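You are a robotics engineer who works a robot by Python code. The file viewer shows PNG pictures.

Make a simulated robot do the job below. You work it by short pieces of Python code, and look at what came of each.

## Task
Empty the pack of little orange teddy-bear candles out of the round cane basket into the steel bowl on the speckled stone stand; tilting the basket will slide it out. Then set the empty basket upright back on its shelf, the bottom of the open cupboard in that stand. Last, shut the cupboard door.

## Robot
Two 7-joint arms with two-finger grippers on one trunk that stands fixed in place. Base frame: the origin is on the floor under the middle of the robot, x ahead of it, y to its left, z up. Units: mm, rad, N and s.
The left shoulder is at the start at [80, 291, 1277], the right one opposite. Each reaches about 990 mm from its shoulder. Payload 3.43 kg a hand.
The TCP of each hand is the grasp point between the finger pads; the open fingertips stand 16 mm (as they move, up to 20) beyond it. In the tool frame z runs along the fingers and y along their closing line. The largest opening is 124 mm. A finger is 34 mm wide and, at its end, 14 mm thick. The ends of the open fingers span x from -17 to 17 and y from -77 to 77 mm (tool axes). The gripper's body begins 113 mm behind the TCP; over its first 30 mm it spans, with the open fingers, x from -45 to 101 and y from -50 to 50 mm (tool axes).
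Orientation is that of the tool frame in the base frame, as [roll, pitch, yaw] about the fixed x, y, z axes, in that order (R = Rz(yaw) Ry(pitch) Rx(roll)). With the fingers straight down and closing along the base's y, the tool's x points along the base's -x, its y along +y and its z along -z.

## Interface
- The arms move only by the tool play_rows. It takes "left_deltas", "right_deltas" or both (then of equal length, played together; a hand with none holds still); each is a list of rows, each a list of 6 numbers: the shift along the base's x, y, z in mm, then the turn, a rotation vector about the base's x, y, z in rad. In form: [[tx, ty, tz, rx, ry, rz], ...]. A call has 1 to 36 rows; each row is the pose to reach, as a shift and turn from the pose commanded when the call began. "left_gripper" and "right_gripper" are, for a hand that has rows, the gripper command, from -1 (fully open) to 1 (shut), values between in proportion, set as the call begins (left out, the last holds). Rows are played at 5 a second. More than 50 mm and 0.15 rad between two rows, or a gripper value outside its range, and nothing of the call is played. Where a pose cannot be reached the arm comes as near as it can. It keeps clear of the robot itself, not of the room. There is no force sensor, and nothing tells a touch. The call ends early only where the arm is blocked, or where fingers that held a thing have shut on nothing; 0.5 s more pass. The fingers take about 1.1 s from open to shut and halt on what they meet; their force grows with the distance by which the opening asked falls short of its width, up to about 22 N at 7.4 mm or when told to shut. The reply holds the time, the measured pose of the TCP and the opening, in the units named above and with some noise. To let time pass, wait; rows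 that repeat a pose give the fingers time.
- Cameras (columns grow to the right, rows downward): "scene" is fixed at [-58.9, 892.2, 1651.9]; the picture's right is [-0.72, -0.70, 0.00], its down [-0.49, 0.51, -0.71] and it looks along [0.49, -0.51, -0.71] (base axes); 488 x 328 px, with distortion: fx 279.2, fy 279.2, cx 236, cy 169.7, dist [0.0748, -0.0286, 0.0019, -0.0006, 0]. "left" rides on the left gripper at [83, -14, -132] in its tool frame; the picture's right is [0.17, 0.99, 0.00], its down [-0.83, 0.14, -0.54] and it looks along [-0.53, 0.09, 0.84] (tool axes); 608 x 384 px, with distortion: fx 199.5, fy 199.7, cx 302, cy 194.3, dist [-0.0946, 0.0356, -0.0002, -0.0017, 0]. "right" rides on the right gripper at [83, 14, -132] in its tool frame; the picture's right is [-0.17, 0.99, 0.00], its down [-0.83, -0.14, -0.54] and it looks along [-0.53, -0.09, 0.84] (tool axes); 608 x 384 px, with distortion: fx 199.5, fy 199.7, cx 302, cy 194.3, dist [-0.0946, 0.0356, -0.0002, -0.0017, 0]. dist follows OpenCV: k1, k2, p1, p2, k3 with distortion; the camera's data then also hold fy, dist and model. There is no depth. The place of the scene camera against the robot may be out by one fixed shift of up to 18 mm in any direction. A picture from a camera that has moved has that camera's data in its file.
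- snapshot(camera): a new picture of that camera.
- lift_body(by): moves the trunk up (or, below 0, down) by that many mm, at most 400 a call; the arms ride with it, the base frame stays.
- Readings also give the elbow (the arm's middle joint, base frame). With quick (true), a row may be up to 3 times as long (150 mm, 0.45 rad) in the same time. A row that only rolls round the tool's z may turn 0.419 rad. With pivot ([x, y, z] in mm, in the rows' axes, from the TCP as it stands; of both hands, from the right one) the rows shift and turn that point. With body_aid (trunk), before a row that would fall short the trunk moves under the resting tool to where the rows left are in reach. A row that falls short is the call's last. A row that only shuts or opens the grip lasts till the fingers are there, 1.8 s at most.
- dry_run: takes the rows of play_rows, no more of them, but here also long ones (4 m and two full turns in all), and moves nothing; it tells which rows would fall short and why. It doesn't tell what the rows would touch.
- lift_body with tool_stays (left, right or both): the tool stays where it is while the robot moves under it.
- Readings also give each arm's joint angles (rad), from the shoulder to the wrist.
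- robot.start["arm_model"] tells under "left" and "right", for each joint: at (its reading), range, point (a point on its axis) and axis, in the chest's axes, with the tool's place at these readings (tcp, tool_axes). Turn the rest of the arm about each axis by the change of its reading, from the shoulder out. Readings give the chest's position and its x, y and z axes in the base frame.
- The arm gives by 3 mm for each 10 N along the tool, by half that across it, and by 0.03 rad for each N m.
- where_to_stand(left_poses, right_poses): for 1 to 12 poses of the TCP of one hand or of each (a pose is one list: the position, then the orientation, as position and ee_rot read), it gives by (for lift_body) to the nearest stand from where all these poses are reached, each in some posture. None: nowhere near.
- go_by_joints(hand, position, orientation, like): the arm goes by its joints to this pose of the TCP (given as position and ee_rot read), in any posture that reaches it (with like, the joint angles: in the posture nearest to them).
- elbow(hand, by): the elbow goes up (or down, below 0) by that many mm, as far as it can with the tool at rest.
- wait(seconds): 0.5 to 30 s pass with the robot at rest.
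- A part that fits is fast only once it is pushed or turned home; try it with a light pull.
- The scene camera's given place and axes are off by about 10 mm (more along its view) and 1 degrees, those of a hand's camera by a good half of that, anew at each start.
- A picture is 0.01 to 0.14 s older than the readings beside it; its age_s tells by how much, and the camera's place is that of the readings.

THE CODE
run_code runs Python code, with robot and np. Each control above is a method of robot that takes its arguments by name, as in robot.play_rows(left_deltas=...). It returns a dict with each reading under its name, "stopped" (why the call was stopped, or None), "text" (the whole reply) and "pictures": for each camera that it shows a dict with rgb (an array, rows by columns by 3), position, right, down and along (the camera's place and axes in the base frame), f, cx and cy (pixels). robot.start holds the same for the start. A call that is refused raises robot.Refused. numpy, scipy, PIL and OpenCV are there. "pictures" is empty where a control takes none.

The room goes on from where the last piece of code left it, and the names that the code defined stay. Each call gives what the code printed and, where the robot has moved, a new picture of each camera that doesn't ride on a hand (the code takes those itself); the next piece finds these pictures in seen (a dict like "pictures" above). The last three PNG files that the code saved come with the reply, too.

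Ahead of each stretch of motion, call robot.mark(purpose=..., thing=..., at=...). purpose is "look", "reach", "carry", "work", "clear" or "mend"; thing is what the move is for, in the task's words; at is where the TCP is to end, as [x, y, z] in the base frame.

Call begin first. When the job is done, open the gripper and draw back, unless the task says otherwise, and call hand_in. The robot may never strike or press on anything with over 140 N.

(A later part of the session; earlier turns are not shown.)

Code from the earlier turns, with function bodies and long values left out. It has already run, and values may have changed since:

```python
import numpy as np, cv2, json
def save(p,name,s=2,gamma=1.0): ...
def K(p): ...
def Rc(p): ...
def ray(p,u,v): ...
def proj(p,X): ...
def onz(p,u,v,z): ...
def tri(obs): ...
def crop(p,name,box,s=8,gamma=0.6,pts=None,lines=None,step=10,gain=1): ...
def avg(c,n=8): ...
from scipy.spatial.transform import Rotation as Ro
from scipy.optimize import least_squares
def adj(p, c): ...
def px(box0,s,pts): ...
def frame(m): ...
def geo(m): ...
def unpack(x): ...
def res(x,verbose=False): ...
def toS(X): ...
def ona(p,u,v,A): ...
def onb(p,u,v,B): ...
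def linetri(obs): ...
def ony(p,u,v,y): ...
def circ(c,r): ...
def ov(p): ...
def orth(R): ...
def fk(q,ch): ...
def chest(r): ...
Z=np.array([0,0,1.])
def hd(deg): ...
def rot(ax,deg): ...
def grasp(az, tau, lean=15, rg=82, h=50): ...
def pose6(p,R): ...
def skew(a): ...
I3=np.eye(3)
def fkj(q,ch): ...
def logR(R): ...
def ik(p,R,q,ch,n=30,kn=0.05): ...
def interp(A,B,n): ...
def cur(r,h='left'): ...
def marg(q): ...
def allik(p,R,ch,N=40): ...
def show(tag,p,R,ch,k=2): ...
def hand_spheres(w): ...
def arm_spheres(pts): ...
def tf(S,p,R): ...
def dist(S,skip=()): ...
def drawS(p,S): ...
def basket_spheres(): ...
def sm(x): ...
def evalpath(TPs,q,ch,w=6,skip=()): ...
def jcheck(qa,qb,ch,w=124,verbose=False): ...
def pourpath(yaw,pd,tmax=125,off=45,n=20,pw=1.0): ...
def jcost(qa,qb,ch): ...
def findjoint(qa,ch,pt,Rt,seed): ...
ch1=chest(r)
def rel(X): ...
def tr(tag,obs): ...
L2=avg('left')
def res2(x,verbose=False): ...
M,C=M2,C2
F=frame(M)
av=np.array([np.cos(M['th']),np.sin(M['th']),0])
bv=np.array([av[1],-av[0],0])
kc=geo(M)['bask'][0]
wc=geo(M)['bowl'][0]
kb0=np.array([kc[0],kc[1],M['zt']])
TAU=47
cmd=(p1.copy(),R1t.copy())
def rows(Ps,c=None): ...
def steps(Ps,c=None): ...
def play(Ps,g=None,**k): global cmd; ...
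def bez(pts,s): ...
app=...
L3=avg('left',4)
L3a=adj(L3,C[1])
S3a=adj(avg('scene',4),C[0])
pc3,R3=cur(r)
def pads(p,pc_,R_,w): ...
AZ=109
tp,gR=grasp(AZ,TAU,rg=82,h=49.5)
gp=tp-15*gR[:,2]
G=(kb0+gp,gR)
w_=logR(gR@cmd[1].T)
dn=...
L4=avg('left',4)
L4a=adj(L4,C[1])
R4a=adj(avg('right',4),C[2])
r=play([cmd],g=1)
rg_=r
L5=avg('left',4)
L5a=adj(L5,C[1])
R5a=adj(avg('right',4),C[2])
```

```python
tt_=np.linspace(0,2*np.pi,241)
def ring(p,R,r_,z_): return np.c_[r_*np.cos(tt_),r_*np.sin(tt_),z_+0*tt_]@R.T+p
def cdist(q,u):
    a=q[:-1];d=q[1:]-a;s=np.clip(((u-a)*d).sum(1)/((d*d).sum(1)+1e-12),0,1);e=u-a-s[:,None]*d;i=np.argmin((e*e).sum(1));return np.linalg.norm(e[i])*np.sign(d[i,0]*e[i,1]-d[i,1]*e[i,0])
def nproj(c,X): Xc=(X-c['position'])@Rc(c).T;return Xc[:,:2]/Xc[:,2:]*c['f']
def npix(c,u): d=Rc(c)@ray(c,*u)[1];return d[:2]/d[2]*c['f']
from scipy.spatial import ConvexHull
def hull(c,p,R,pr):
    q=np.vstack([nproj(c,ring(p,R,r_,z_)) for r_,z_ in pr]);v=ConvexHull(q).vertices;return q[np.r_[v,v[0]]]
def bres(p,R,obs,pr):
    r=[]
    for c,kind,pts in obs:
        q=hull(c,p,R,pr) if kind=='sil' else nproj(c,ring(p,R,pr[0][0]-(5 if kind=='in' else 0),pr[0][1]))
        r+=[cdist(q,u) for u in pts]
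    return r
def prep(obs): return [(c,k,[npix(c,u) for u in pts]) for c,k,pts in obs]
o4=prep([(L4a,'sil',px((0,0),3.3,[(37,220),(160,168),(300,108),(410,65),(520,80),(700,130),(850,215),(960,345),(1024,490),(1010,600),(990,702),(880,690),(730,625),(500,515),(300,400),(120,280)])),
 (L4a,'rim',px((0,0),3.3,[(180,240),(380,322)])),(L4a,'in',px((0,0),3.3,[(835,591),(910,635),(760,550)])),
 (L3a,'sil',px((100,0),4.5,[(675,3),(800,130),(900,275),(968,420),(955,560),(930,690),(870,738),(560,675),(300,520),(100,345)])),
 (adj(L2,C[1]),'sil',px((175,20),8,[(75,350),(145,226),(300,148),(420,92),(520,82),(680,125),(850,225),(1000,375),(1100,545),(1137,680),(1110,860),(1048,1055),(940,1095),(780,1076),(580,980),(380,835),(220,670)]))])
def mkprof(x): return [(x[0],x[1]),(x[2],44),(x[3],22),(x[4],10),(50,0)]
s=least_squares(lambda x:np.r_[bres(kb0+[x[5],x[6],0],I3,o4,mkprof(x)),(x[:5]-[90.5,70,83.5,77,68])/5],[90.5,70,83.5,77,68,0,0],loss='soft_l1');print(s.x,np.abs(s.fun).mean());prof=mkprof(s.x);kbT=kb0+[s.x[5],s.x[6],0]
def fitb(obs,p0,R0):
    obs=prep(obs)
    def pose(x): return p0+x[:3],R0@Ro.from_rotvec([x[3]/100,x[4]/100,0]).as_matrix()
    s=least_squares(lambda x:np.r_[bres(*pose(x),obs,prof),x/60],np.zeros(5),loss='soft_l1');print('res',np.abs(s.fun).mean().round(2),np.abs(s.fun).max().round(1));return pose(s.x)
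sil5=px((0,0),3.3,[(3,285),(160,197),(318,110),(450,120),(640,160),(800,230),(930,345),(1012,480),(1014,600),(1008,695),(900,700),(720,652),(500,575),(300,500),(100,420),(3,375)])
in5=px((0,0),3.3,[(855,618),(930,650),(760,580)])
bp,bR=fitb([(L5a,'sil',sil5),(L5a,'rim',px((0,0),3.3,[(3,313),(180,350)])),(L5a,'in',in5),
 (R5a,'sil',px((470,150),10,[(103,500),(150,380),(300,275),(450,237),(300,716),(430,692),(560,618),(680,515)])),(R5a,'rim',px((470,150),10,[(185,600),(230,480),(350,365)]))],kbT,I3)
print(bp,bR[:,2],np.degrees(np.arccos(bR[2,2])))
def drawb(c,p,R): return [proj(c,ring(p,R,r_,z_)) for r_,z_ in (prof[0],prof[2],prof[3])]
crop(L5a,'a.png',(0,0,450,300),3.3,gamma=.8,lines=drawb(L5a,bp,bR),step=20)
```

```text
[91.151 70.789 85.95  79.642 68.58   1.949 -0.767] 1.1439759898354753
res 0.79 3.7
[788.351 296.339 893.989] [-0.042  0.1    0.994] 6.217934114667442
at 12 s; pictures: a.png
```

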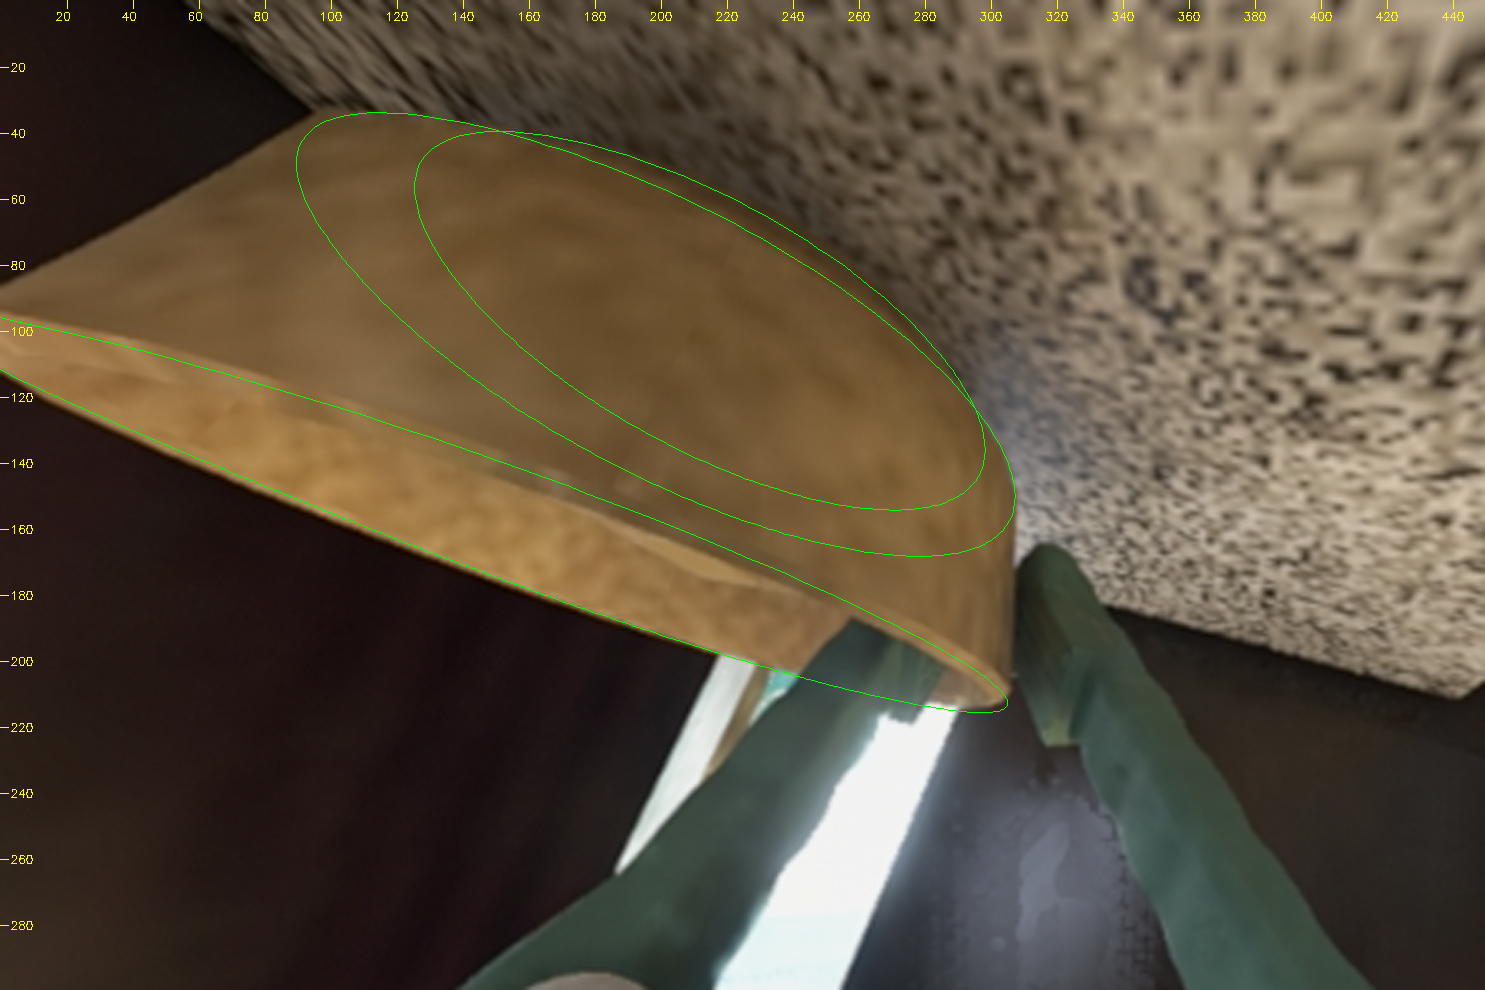

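```python
pm,Rm=cur(rg_)
gp=bR.T@(pm-bp);gR=bR.T@Rm
BR,BH=prof[0]
BS=np.array([np.r_[hd(a_)*(r_-2)+Z*z_,2] for r_,z_ in prof+[(88.5,57),(83,33),(25,1)] for a_ in np.arange(0,360,8)])
bR0=cmd[1]@gR.T;bp0=cmd[0]-bR0@gp
d=-av;YAW=-55
LIP=F(M['wa']+50,201,M['wz'])
from scipy.interpolate import PchipInterpolator as PC
def pourB(tl):
    # basket pose at tilt tl (deg) with the lip over the bowl
    Y=rot(Z,YAW*(1-(1-min(tl,110)/110)**1.7));T=rot(np.cross(Z,d),tl)@Y
    lip=LIP-d*float(PC([0,15,40,70,150],[120,85,30,0,0])(tl))+Z*float(PC([0,15,40,70,95,150],[50,60,55,33,16,12])(tl))
    return lip-T@(Y.T@d*BR+Z*BH),T
def tcp(B): return B[0]+B[1]@gp,B[1]@gR
def spline(keys,ts,n,ease=True):
    from scipy.spatial.transform import RotationSpline
    from scipy.interpolate import CubicSpline
    cs=PC(ts,np.array([k[0] for k in keys]));rs=RotationSpline(ts,Ro.from_matrix(np.array([k[1] for k in keys])))
    u=np.linspace(0,1,n+1)[1:]
    if ease: u=0.45*u+0.55*sm(u)
    u=ts[0]+u*(ts[-1]-ts[0]);return [(cs(x),rs(x).as_matrix()) for x in u]
keys=[(bp0,bR0),(bp0+Z*25-bv*4+d*6,Ro.from_rotvec(logR(bR0)*.5).as_matrix()),pourB(8),pourB(25),pourB(45),pourB(60)]
B1=spline(keys,[0,2.2,5.5,9,13,16],18)
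B2=[pourB(60+62*(0.5*u+0.5*sm(u))) for u in np.linspace(0,1,17)[1:]]
q=np.array(rg_['left_joint angles'])
for B in B1+B2+[pourB(132),pourB(140)]:
    p,R=tcp(B);q,e,pts=ik(p,R,q,ch1,n=15,kn=0.02);db=dist(tf(BS,*B));dh=dist(np.r_[tf(hand_spheres(8),p,R),arm_spheres(pts)])
    print(toS(p).round(),'tilt %.0f'%np.degrees(np.arccos(B[1][2,2])),'bowl %.0f back %.0f slab %.0f'%(db['bowl'],db['back']+9,db['slab']),min(dh,key=dh.get),round(min(dh.values())),q.round(2),round(e))
T1=[tcp(B) for B in B1];T2=[tcp(B) for B in B2]
print(steps(T1+T2));print(robot.dry_run(left_deltas=rows(T1+T2+[tcp(pourB(132)),tcp(pourB(140))]))['text'])
```

```text
[417. 126. 947.] tilt 6 bowl 83 back 22 slab 10 slab 40 [ 0.94  0.64 -0.97  1.25 -0.29 -0.7   1.66] 0
[415. 125. 956.] tilt 5 bowl 82 back 22 slab 17 slab 48 [ 0.95  0.64 -0.96  1.27 -0.32 -0.74  1.67] 0
[413. 125. 966.] tilt 4 bowl 81 back 22 slab 27 slab 59 [ 0.96  0.65 -0.95  1.3  -0.36 -0.78  1.68] 0
[410. 124. 980.] tilt 2 bowl 79 back 22 slab 39 slab 72 [ 0.97  0.66 -0.95  1.35 -0.38 -0.82  1.68] 0
[406. 125. 997.] tilt 2 bowl 75 back 22 slab 55 slab 90 [ 0.98  0.68 -0.96  1.4  -0.39 -0.85  1.67] 0
[ 401.  126. 1017.] tilt 5 bowl 72 back 22 slab 69 bowl 106 [ 0.99  0.71 -0.98  1.46 -0.37 -0.88  1.63] 0
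[ 395.  128. 1034.] tilt 9 bowl 67 back 22 slab 79 bowl 112 [ 1.01  0.74 -1.04  1.53 -0.31 -0.9   1.56] 0
[ 386.  131. 1050.] tilt 14 bowl 60 back 22 slab 86 bowl 117 [ 1.03  0.78 -1.12  1.59 -0.2  -0.91  1.45] 0
[ 374.  134. 1064.] tilt 20 bowl 52 back 22 slab 92 bowl 120 [ 1.06  0.81 -1.21  1.65 -0.07 -0.91  1.32] 0
[ 362.  138. 1078.] tilt 26 bowl 44 back 22 slab 98 bowl 124 [ 1.09  0.83 -1.31  1.7   0.07 -0.91  1.18] 0
[ 348.  142. 1093.] tilt 31 bowl 39 back 22 slab 103 bowl 129 [ 1.12  0.84 -1.4   1.74  0.21 -0.92  1.02] 0
[ 334.  146. 1106.] tilt 37 bowl 35 back 22 slab 106 back 133 [ 1.15  0.84 -1.47  1.78  0.33 -0.93  0.87] 0
[ 319.  149. 1117.] tilt 42 bowl 33 back 22 slab 109 back 129 [ 1.18  0.84 -1.55  1.82  0.46 -0.95  0.71] 0
[ 305.  153. 1126.] tilt 46 bowl 31 back 22 slab 112 back 126 [ 1.2   0.82 -1.61  1.84  0.59 -0.96  0.55] 0
[ 292.  156. 1134.] tilt 51 bowl 29 back 22 slab 112 back 123 [ 1.22  0.8  -1.67  1.86  0.71 -0.97  0.39] 0
[ 281.  158. 1139.] tilt 54 bowl 28 back 22 slab 113 back 121 [ 1.23  0.78 -1.72  1.88  0.82 -0.97  0.25] 0
[ 271.  160. 1143.] tilt 58 bowl 27 back 22 slab 113 back 119 [ 1.23  0.76 -1.75  1.88  0.91 -0.97  0.13] 0
[ 264.  162. 1146.] tilt 60 bowl 27 back 22 slab 112 back 118 [ 1.23  0.74 -1.77  1.89  0.98 -0.97  0.04] 0
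[ 257.  163. 1148.] tilt 62 bowl 27 back 22 slab 112 back 116 [ 1.23  0.73 -1.79  1.89  1.04 -0.96 -0.05] 0
[ 248.  165. 1151.] tilt 65 bowl 27 back 22 slab 113 back 115 [ 1.22  0.7  -1.8   1.89  1.12 -0.95 -0.16] 0
[ 238.  167. 1154.] tilt 69 bowl 27 back 22 slab 113 back 113 [ 1.2   0.68 -1.81  1.9   1.2  -0.93 -0.3 ] 0
[ 228.  169. 1156.] tilt 73 bowl 27 back 22 slab 113 back 111 [ 1.18  0.65 -1.8   1.89  1.27 -0.9  -0.44] 0
[ 216.  171. 1158.] tilt 77 bowl 28 back 22 slab 112 back 109 [ 1.13  0.62 -1.77  1.89  1.33 -0.86 -0.6 ] 0
[ 204.  174. 1158.] tilt 81 bowl 27 back 22 slab 110 back 107 [ 1.07  0.59 -1.72  1.89  1.37 -0.79 -0.75] 0
[ 190.  176. 1158.] tilt 86 bowl 27 back 22 slab 106 back 105 [ 0.99  0.55 -1.66  1.88  1.38 -0.71 -0.89] 0
[ 175.  177. 1157.] tilt 91 bowl 28 back 22 slab 103 back 103 [ 0.92  0.52 -1.6   1.87  1.38 -0.63 -1.02] 0
[ 161.  179. 1157.] tilt 96 bowl 30 back 22 slab 102 back 102 [ 0.85  0.49 -1.54  1.85  1.37 -0.54 -1.14] 0
[ 147.  180. 1156.] tilt 101 bowl 32 back 22 slab 101 back 101 [ 0.79  0.46 -1.49  1.84  1.36 -0.44 -1.23] 0
[ 133.  181. 1153.] tilt 105 bowl 34 back 22 slab 101 bowl 97 [ 0.73  0.43 -1.46  1.81  1.34 -0.35 -1.31] 0
[ 120.  181. 1150.] tilt 109 bowl 35 back 22 slab 100 bowl 89 [ 0.68  0.41 -1.43  1.78  1.32 -0.26 -1.37] 0
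[ 109.  181. 1146.] tilt 113 bowl 35 back 22 slab 100 bowl 82 [ 0.64  0.39 -1.41  1.75  1.3  -0.17 -1.41] 0
[  99.  181. 1142.] tilt 117 bowl 35 back 22 slab 99 bowl 75 [ 0.61  0.37 -1.38  1.72  1.28 -0.09 -1.44] 0
[  91.  181. 1139.] tilt 120 bowl 35 back 22 slab 99 bowl 70 [ 0.58  0.36 -1.37  1.69  1.26 -0.03 -1.47] 0
[  85.  181. 1135.] tilt 122 bowl 34 back 22 slab 99 bowl 65 [ 0.56  0.34 -1.35  1.66  1.24  0.03 -1.49] 0
[  60.  181. 1119.] tilt 132 bowl 34 back 22 slab 98 bowl 48 [ 0.53  0.3  -1.36  1.53  1.25  0.21 -1.53] 0
[  41.  181. 1103.] tilt 140 bowl 32 back 22 slab 97 bowl 34 [ 0.51  0.26 -1.35  1.4   1.26  0.36 -1.56] 0
(np.float64(20.0), np.float64(0.125))
every row is in reach
at 12 s; pictures: scene
```

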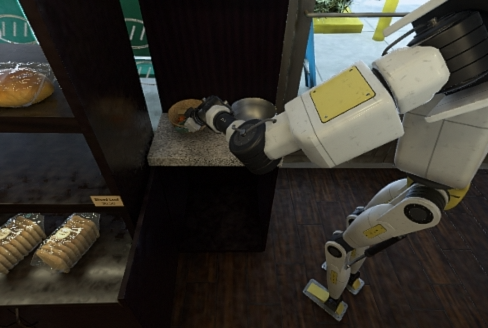

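```python
robot.mark(purpose='carry',thing='round cane basket with the pack of candles, to the steel bowl',at=[float(v) for v in T1[-1][0].round()])
r=play(T1)
def look(r,box=(420,70,608,240)):
    global La,Ra,Sa
    La=adj(avg('left',3),C[1]);Ra=adj(avg('right',3),C[2]);Sa=adj(avg('scene',3),C[0])
    pm,Rm=cur(r);R_=Rm@gR.T;p_=pm-R_@gp
    crop(La,'a.png',(0,0,608,384),2.4,gamma=.7,lines=drawb(La,p_,R_)[:1],step=50)
    crop(Ra,'b.png',box,7,gamma=0.8,gain=1.4,lines=drawb(Ra,p_,R_)[:1],step=20)
    crop(Sa,'c.png',(170,20,330,170),7,gamma=0.7,gain=1.3,lines=drawb(Sa,p_,R_)[:1],step=20)
look(r)
```

```text
clock: 16.1
left_position: [666.0, 242.1, 1145.6]
left_ee_rot: [1.811, 0.751, 1.722]
left_width: 8.1
left_joint angles: [1.244, 0.747, -1.789, 1.888, 0.967, -0.969, 0.065]
left_elbow: [281.1, 530.4, 1276.2]
right_position: [395.4, -372.0, 1357.5]
right_ee_rot: [3.141, 0.003, 3.14]
right_width: 124.1
right_joint angles: [-0.063, 2.529, 0.466, 2.077, -1.037, 0.784, 2.667]
right_elbow: [129.2, -501.6, 1733.6]
left joints allow a turn about the tool's z of: [3.491, -3.84]
trunk travel left (down, up): [-573.0, 17.0]
chest position: [0.5, 0.1, 1433.1]
chest axes: [[0.9823, 0.0, -0.1875], [0.0001, 1.0, 0.0001], [0.1875, -0.0001, 0.9823]]
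err [-0.7 -1.6 -0.1] [-0.001  0.002 -0.003] stopped None
at 16 s; pictures: scene, a.png, b.png, c.png
```

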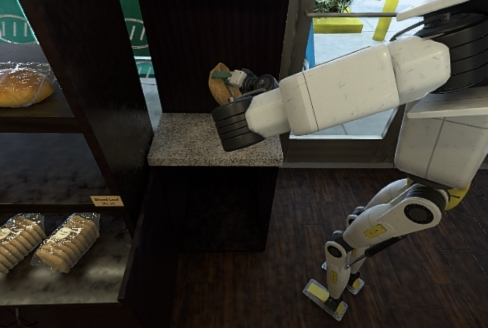

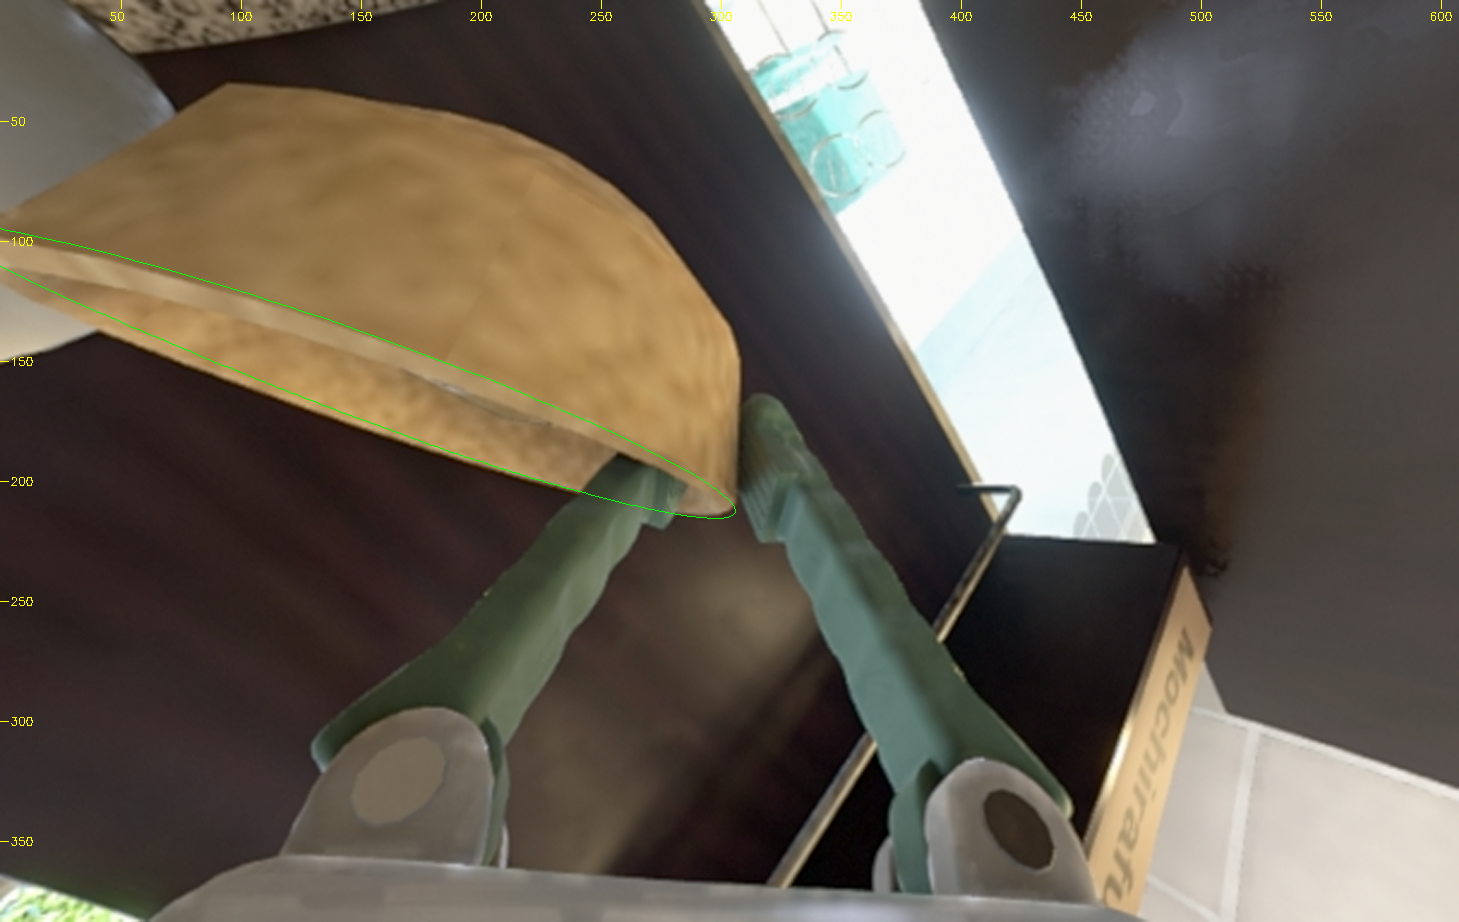

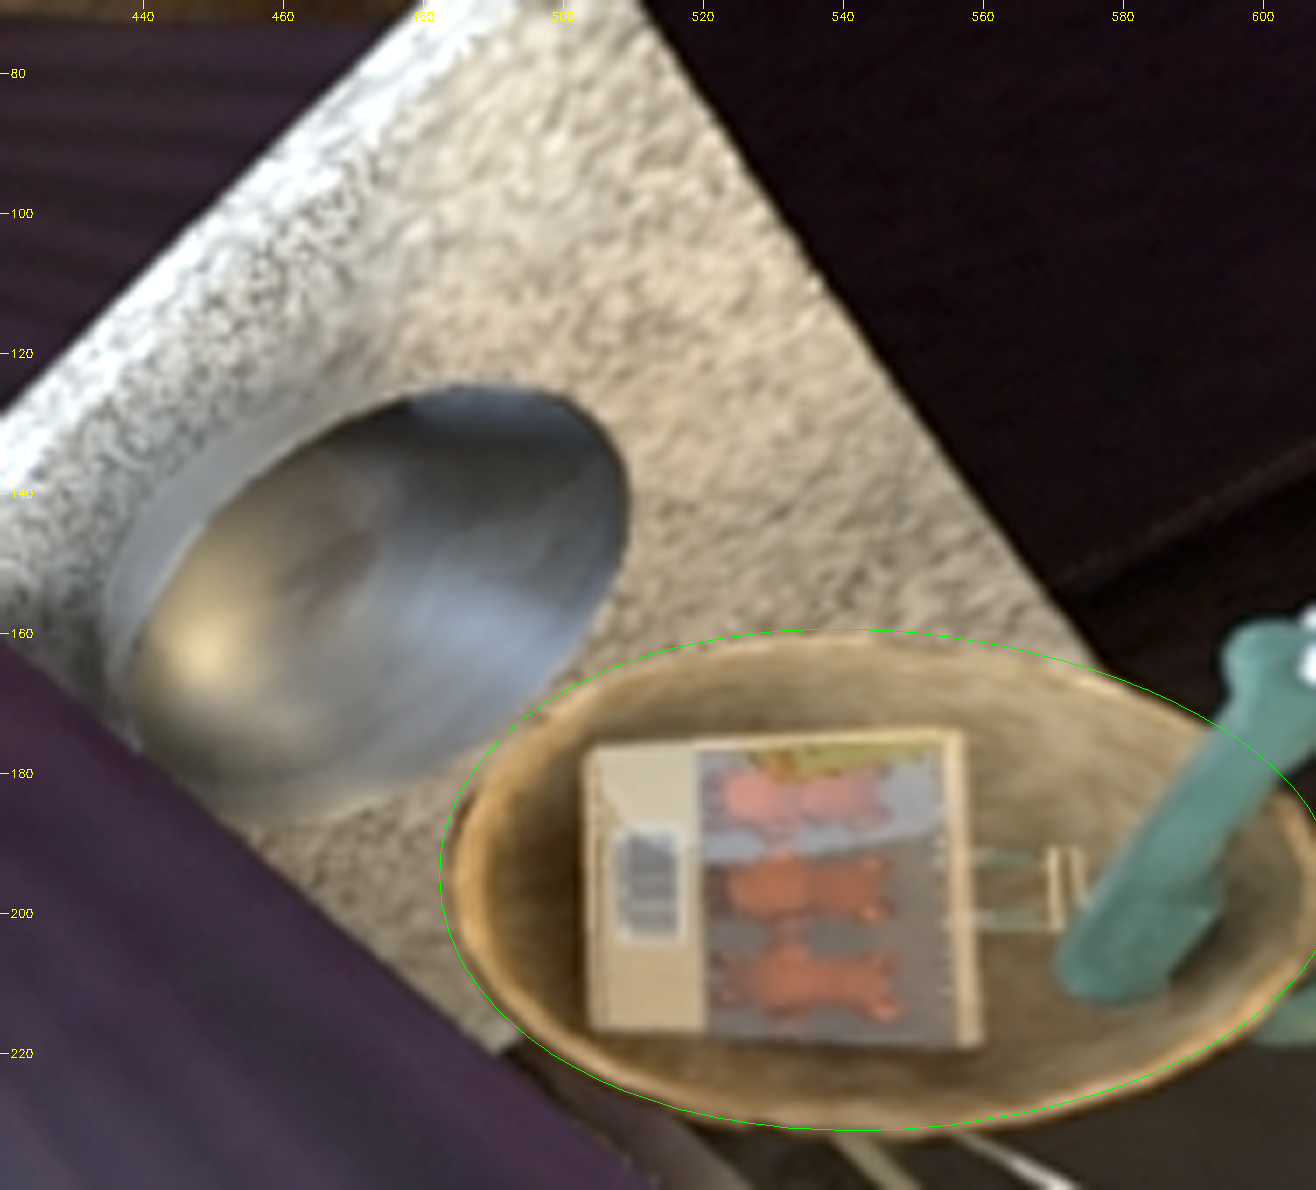

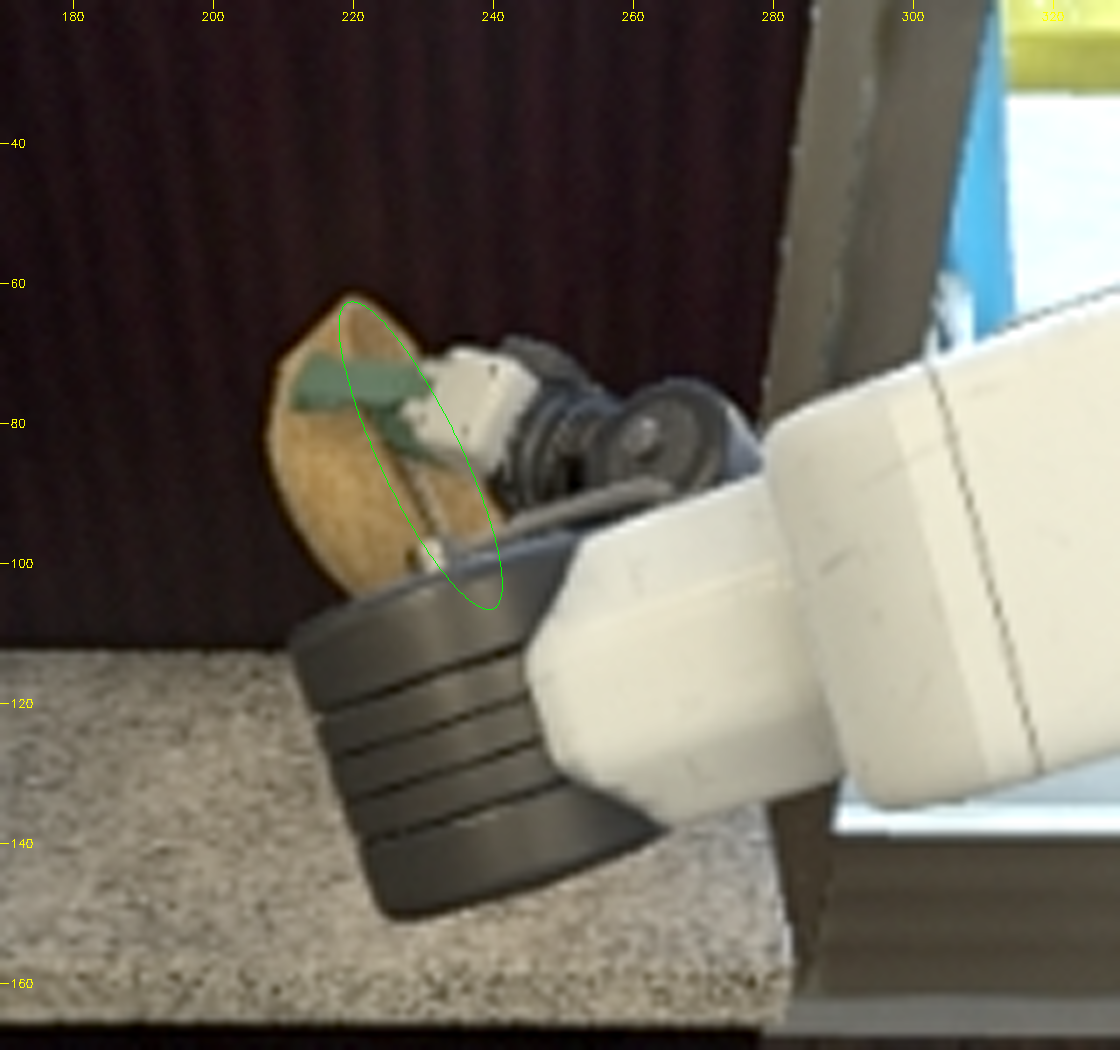

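```python
def pourB2(tl):
    p,T=pourB(tl);return p-Z*10*sm((tl-60)/45)+bv*4*sm((tl-60)/45),T
B2=[pourB2(60+64*(0.5*u+0.5*sm(u))) for u in np.linspace(0,1,19)[1:]]
T2=[tcp(B) for B in B2]
print([round(dist(tf(BS,*B))['bowl']) for B in B2],steps(T2))
dr=robot.dry_run(left_deltas=rows(T2))['text'];print(dr)
if 'every row' in dr:
    robot.mark(purpose='work',thing='tilt the basket to slide the pack of candles into the steel bowl',at=[float(v) for v in T2[-1][0].round()])
    r=play(T2);look(r)
```

```text
[27, 26, 26, 26, 25, 24, 23, 21, 21, 22, 24, 26, 29, 30, 30, 30, 30, 29] (np.float64(13.5), np.float64(0.08))
every row is in reach
clock: 20.1
left_position: [553.2, 97.2, 1123.4]
left_ee_rot: [1.16, -0.223, 1.535]
left_width: 8.1
left_joint angles: [0.546, 0.321, -1.344, 1.602, 1.239, 0.07, -1.477]
left_elbow: [157.1, 381.5, 1079.6]
right_position: [395.2, -371.6, 1357.9]
right_ee_rot: [3.141, 0.003, 3.14]
right_width: 124.1
right_joint angles: [-0.061, 2.529, 0.466, 2.077, -1.037, 0.784, 2.667]
right_elbow: [129.2, -501.6, 1733.6]
left joints allow a turn about the tool's z of: [1.571, -4.887]
trunk travel left (down, up): [-573.0, 17.0]
chest position: [0.3, 0.4, 1433.2]
chest axes: [[0.9823, 0.0, -0.1873], [0.0, 1.0, -0.0001], [0.1873, 0.0001, 0.9823]]
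err [-0.1  0.   1. ] [0.    0.005 0.002] stopped None
at 20 s; pictures: scene, a.png, b.png, c.png
```

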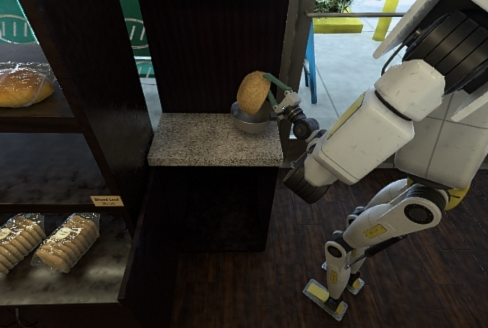

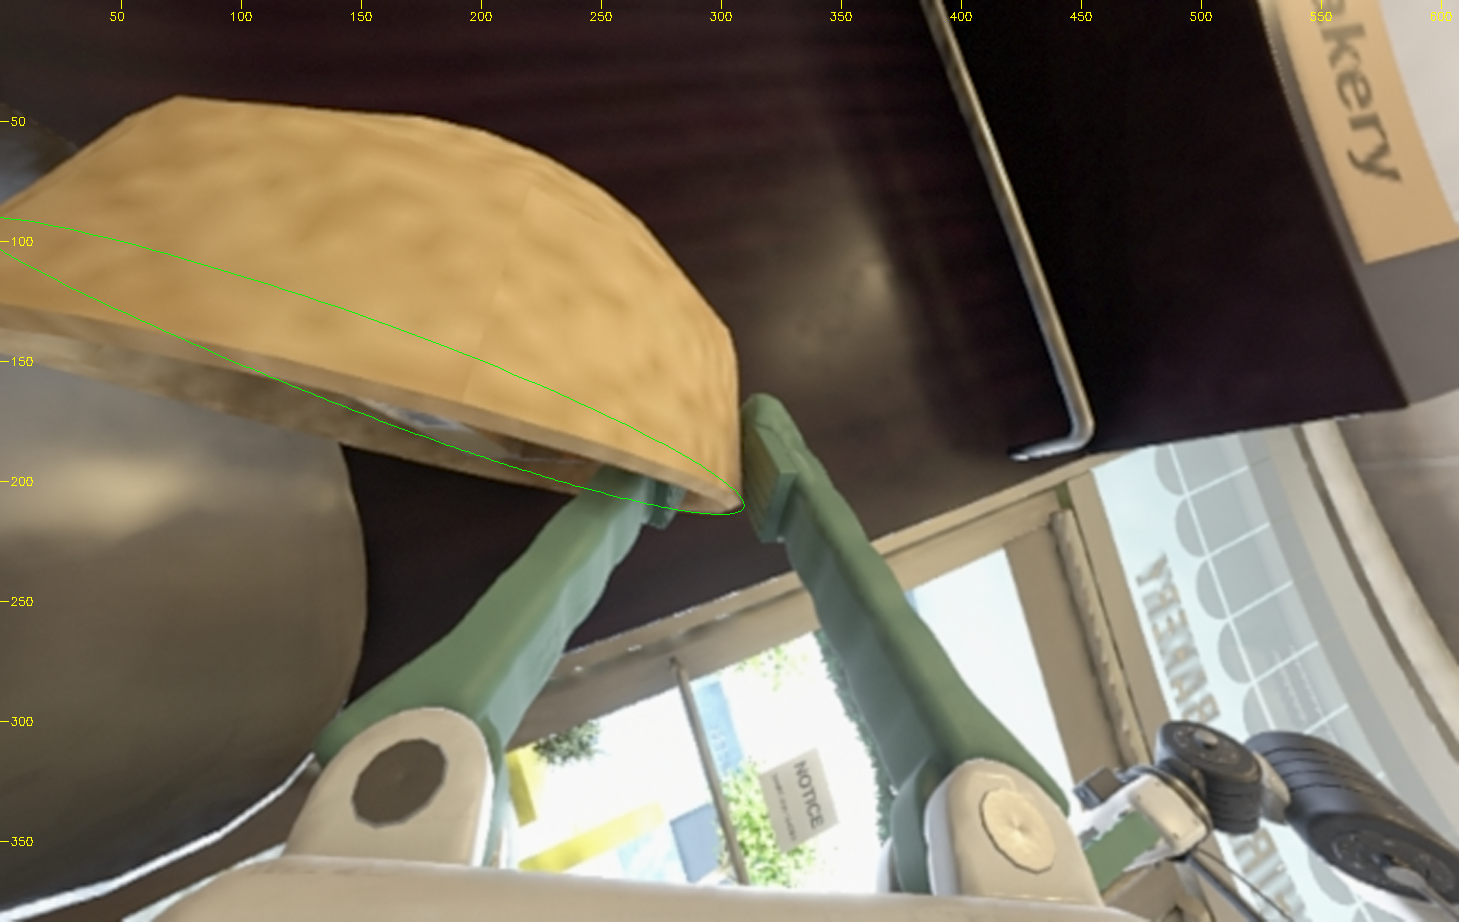

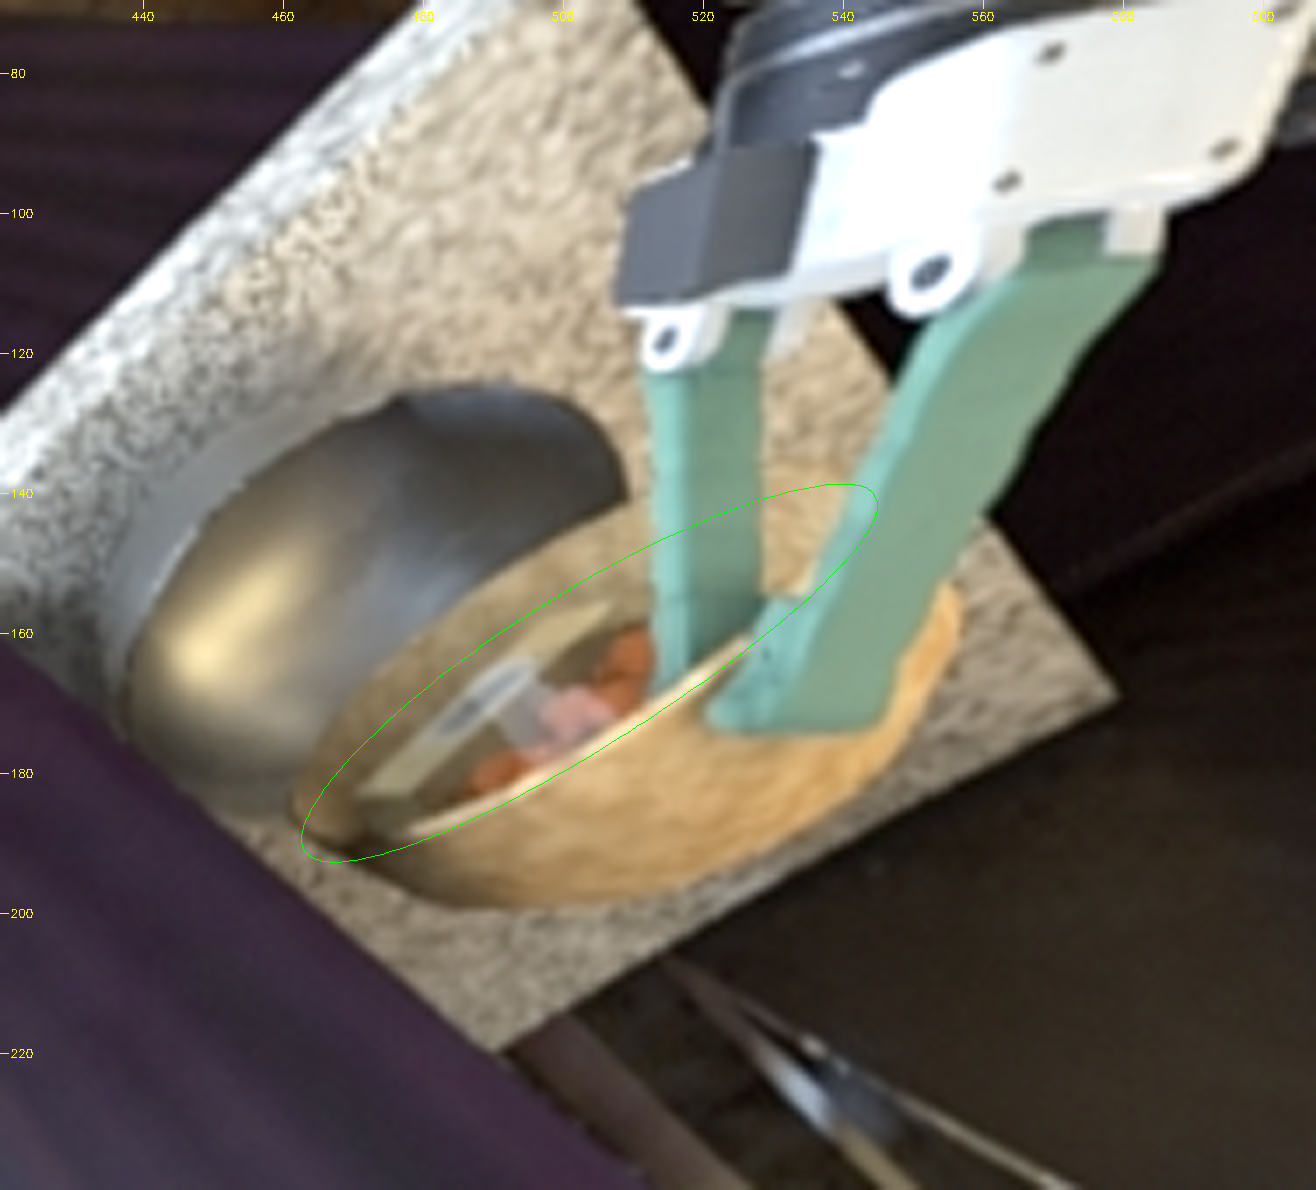

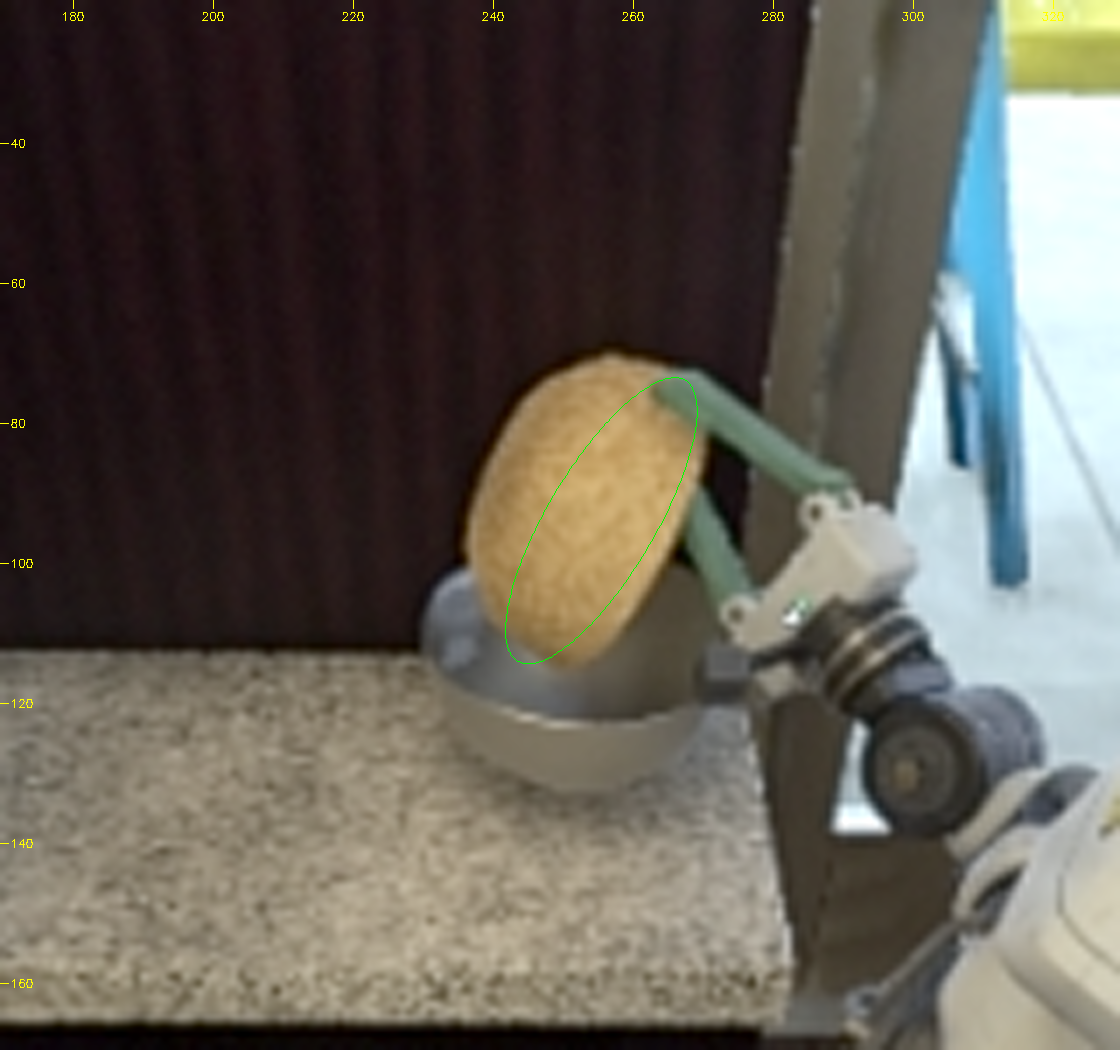

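```python
pm,Rm=cur(r);R_=Rm@gR.T;p_=pm-R_@gp
bp,bR=fitb([(La,'sil',px((0,0),2.4,[(3,208),(175,96),(420,115),(600,187),(730,330),(740,480),(700,512),(570,494),(340,440),(150,392),(3,358)])),(La,'rim',px((0,0),2.4,[(3,302),(200,340),(450,402),(650,465)])),
 (Ra,'sil',px((420,70),7,[(292,810),(350,690),(470,585),(620,503),(420,897),(540,908),(680,885),(800,822),(900,735),(962,620)])),
 (Sa,'sil',px((170,20),7,[(615,352),(540,390),(485,460),(466,540),(490,620),(560,670),(620,632),(680,555),(708,440)]))],p_,R_)
def info(p,R):
    rg=ring(p,R,BR,BH);lip=rg[np.argmin(rg[:,2])]
    print('tilt %.1f'%np.degrees(np.arccos(R[2,2])),'axis az %.0f'%np.degrees(np.arctan2(R[1,2],R[0,2])),'lip rel bowl',(toS(lip)-toS(wc)).round(),{k:round(v) for k,v in dist(tf(BS,p,R)).items() if k in('bowl','back')})
info(p_,R_);info(bp,bR)
crop(La,'a.png',(0,100,340,240),4.4,gamma=.6,gain=1.5,step=50)
crop(Ra,'b.png',(450,120,570,210),11,gamma=0.8,gain=1.4,lines=drawb(Ra,bp,bR)[:1],step=20)
```

```text
res 0.99 4.2
tilt 123.8 axis az -135 lip rel bowl [ 49. -10.   3.] {'back': 9, 'bowl': 30}
tilt 118.1 axis az -134 lip rel bowl [ 34. -16.  -6.] {'back': 13, 'bowl': 25}
at 20 s; pictures: a.png, b.png
```

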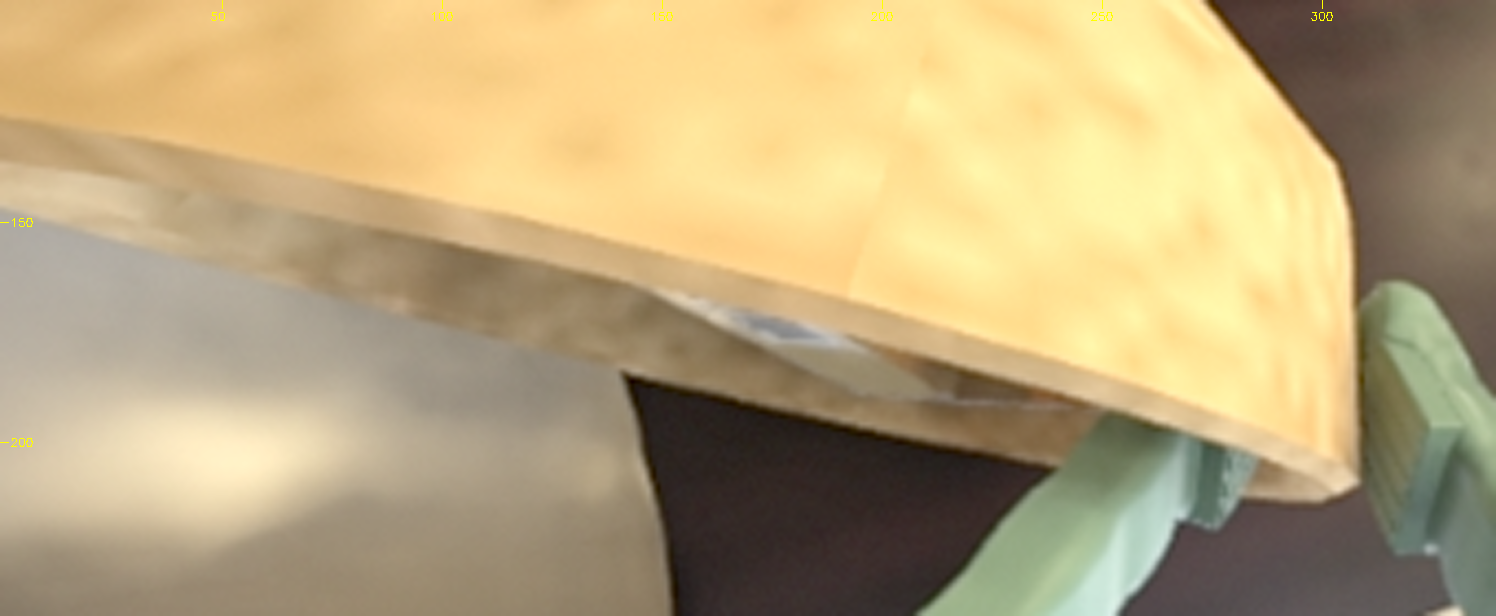

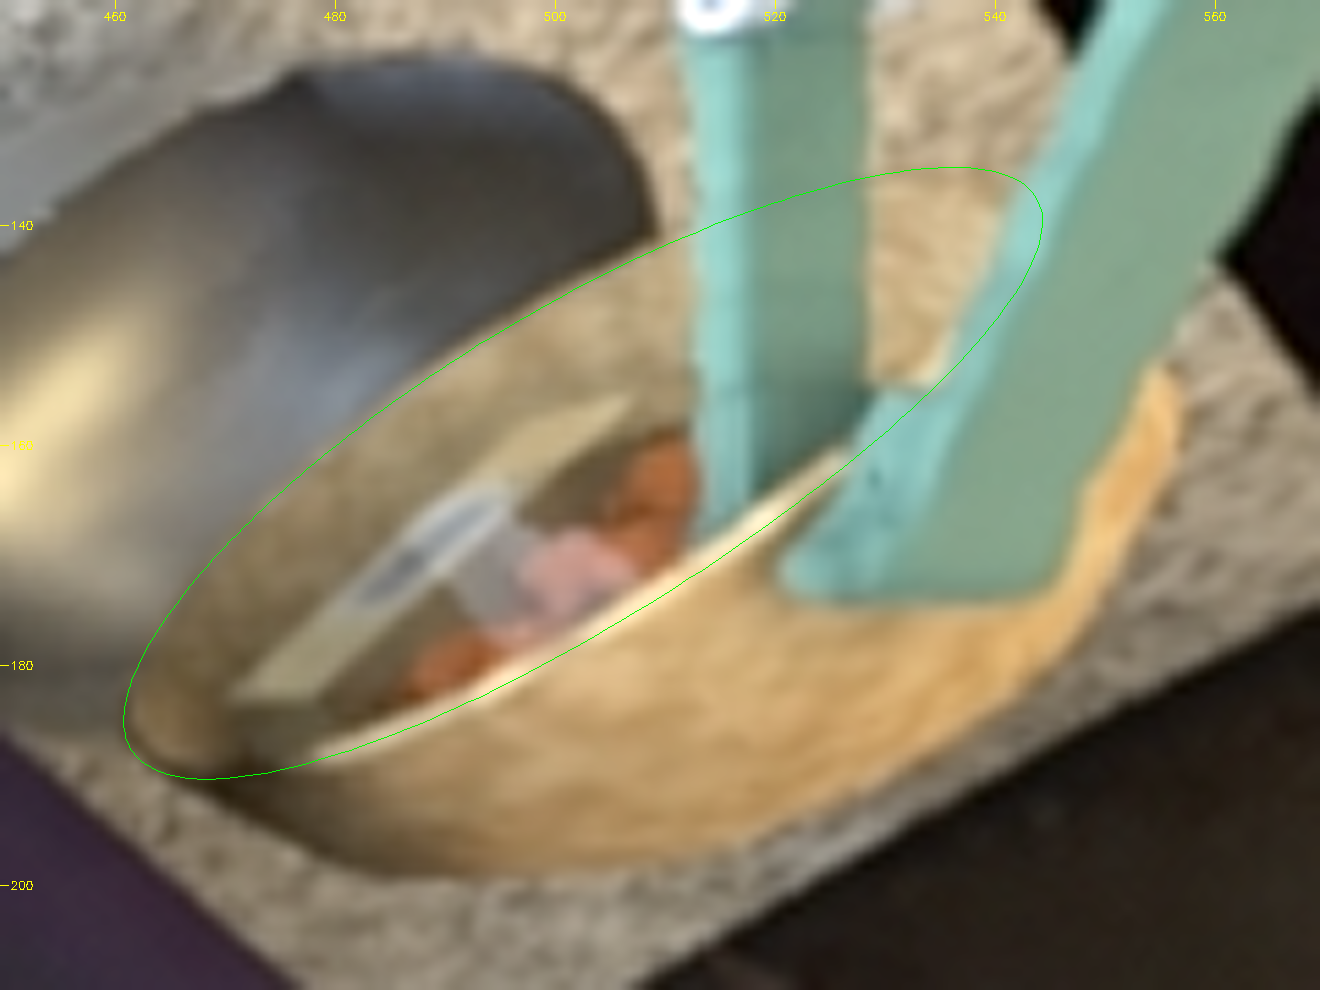

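```python
gp0,gR0=gp.copy(),gR.copy()
gp=bR.T@(pm-bp);gR=bR.T@Rm
bR0=cmd[1]@gR.T;bp0=cmd[0]-bR0@gp
def lipof(p,R): rg=ring(p,R,BR,BH);dn=R.T@(-Z);dn[2]=0;dn/=np.linalg.norm(dn);return p+R@(dn*BR+Z*BH)
lip0=lipof(bp0,bR0);lip1=F(M['wa']+62,203,M['wz']+12)
def more(u,dt=22,dy=-14):
    T=rot(np.cross(Z,d),dt*u)@bR0@rot(Z,dy*u);v=1-(1-min(u,1))**1.8
    return lip0+(lip1-lip0)*v-lipof(np.zeros(3),T),T
B3=[more(0.5*u+0.5*sm(u)) for u in np.linspace(0,1,9)[1:]]
q=np.array(r['left_joint angles'])
for B in B3+[more(1.3),more(1.6)]:
    p,R=tcp(B);q,e,pts=ik(p,R,q,ch1,n=15,kn=0.02);dh=dist(np.r_[tf(hand_spheres(8),p,R),arm_spheres(pts)]);info(*B)
    print('   ',{k:round(dh[k]) for k in ('bowl','slab','back')},q.round(2),round(e))
T3=[tcp(B) for B in B3];print(steps(T3),robot.dry_run(left_deltas=rows(T3+[tcp(more(1.3)),tcp(more(1.6))]))['text'])
```

```text
tilt 120.2 axis az -134 lip rel bowl [ 39. -14.  -4.] {'back': 12, 'bowl': 26}
    {'bowl': 51, 'slab': 91, 'back': 94} [ 0.54  0.31 -1.32  1.59  1.22  0.1  -1.51] 0
tilt 122.8 axis az -134 lip rel bowl [ 44. -14.  -1.] {'back': 12, 'bowl': 27}
    {'bowl': 49, 'slab': 90, 'back': 91} [ 0.53  0.3  -1.31  1.58  1.2   0.11 -1.57] 0
tilt 125.9 axis az -134 lip rel bowl [ 49. -14.   3.] {'back': 11, 'bowl': 29}
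    {'bowl': 47, 'slab': 88, 'back': 88} [ 0.53  0.29 -1.3   1.57  1.19  0.13 -1.63] 0
tilt 129.3 axis az -134 lip rel bowl [ 54. -12.   7.] {'back': 10, 'bowl': 29}
    {'bowl': 44, 'slab': 85, 'back': 85} [ 0.52  0.28 -1.29  1.55  1.19  0.16 -1.69] 0
tilt 132.7 axis az -134 lip rel bowl [ 58. -13.   9.] {'back': 10, 'bowl': 30}
    {'bowl': 40, 'slab': 81, 'back': 82} [ 0.51  0.26 -1.29  1.52  1.18  0.18 -1.75] 0
tilt 135.8 axis az -134 lip rel bowl [ 60. -13.  11.] {'back': 10, 'bowl': 30}
    {'bowl': 36, 'slab': 77, 'back': 78} [ 0.51  0.24 -1.28  1.48  1.18  0.21 -1.81] 0
tilt 138.5 axis az -134 lip rel bowl [ 62. -11.  12.] {'back': 9, 'bowl': 30}
    {'bowl': 33, 'slab': 73, 'back': 75} [ 0.5   0.22 -1.27  1.45  1.18  0.24 -1.85] 0
tilt 140.3 axis az -134 lip rel bowl [ 62. -13.  12.] {'back': 9, 'bowl': 30}
    {'bowl': 30, 'slab': 70, 'back': 73} [ 0.49  0.2  -1.26  1.43  1.17  0.27 -1.88] 0
tilt 146.9 axis az -134 lip rel bowl [ 62. -12.  12.] {'back': 9, 'bowl': 29}
    {'bowl': 24, 'slab': 59, 'back': 66} [ 0.48  0.14 -1.25  1.31  1.2   0.35 -1.97] 0
tilt 153.5 axis az -133 lip rel bowl [ 62. -13.  12.] {'back': 8, 'bowl': 28}
    {'bowl': 15, 'slab': 49, 'back': 58} [ 0.47  0.06 -1.23  1.16  1.23  0.45 -2.02] 0
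(np.float64(7.4), np.float64(0.07)) every row is in reach
at 20 s; pictures: scene
```

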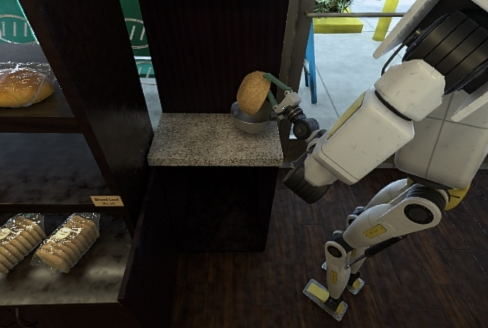

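```python
robot.mark(purpose='work',thing='tilt the basket to slide the pack of candles into the steel bowl',at=[float(v) for v in T3[-1][0].round()])
r=play(T3);look(r)
```

```text
clock: 22.0
left_position: [550.3, 59.4, 1105.4]
left_ee_rot: [0.974, -0.613, 1.766]
left_width: 8.1
left_joint angles: [0.511, 0.208, -1.297, 1.415, 1.204, 0.246, -1.862]
left_elbow: [150.6, 340.5, 1068.4]
right_position: [395.2, -371.7, 1357.6]
right_ee_rot: [3.141, 0.003, 3.14]
right_width: 124.1
right_joint angles: [-0.063, 2.529, 0.466, 2.077, -1.037, 0.784, 2.667]
right_elbow: [129.2, -501.6, 1733.6]
left joints allow a turn about the tool's z of: [1.222, -5.236]
trunk travel left (down, up): [-573.0, 17.0]
chest position: [0.2, 0.3, 1433.3]
chest axes: [[0.9824, 0.0, -0.1869], [0.0, 1.0, 0.0], [0.1869, 0.0, 0.9824]]
err [ 0.7 -0.8  0.5] [-0.    -0.001 -0.001] stopped None
at 22 s; pictures: scene, a.png, b.png, c.png
```

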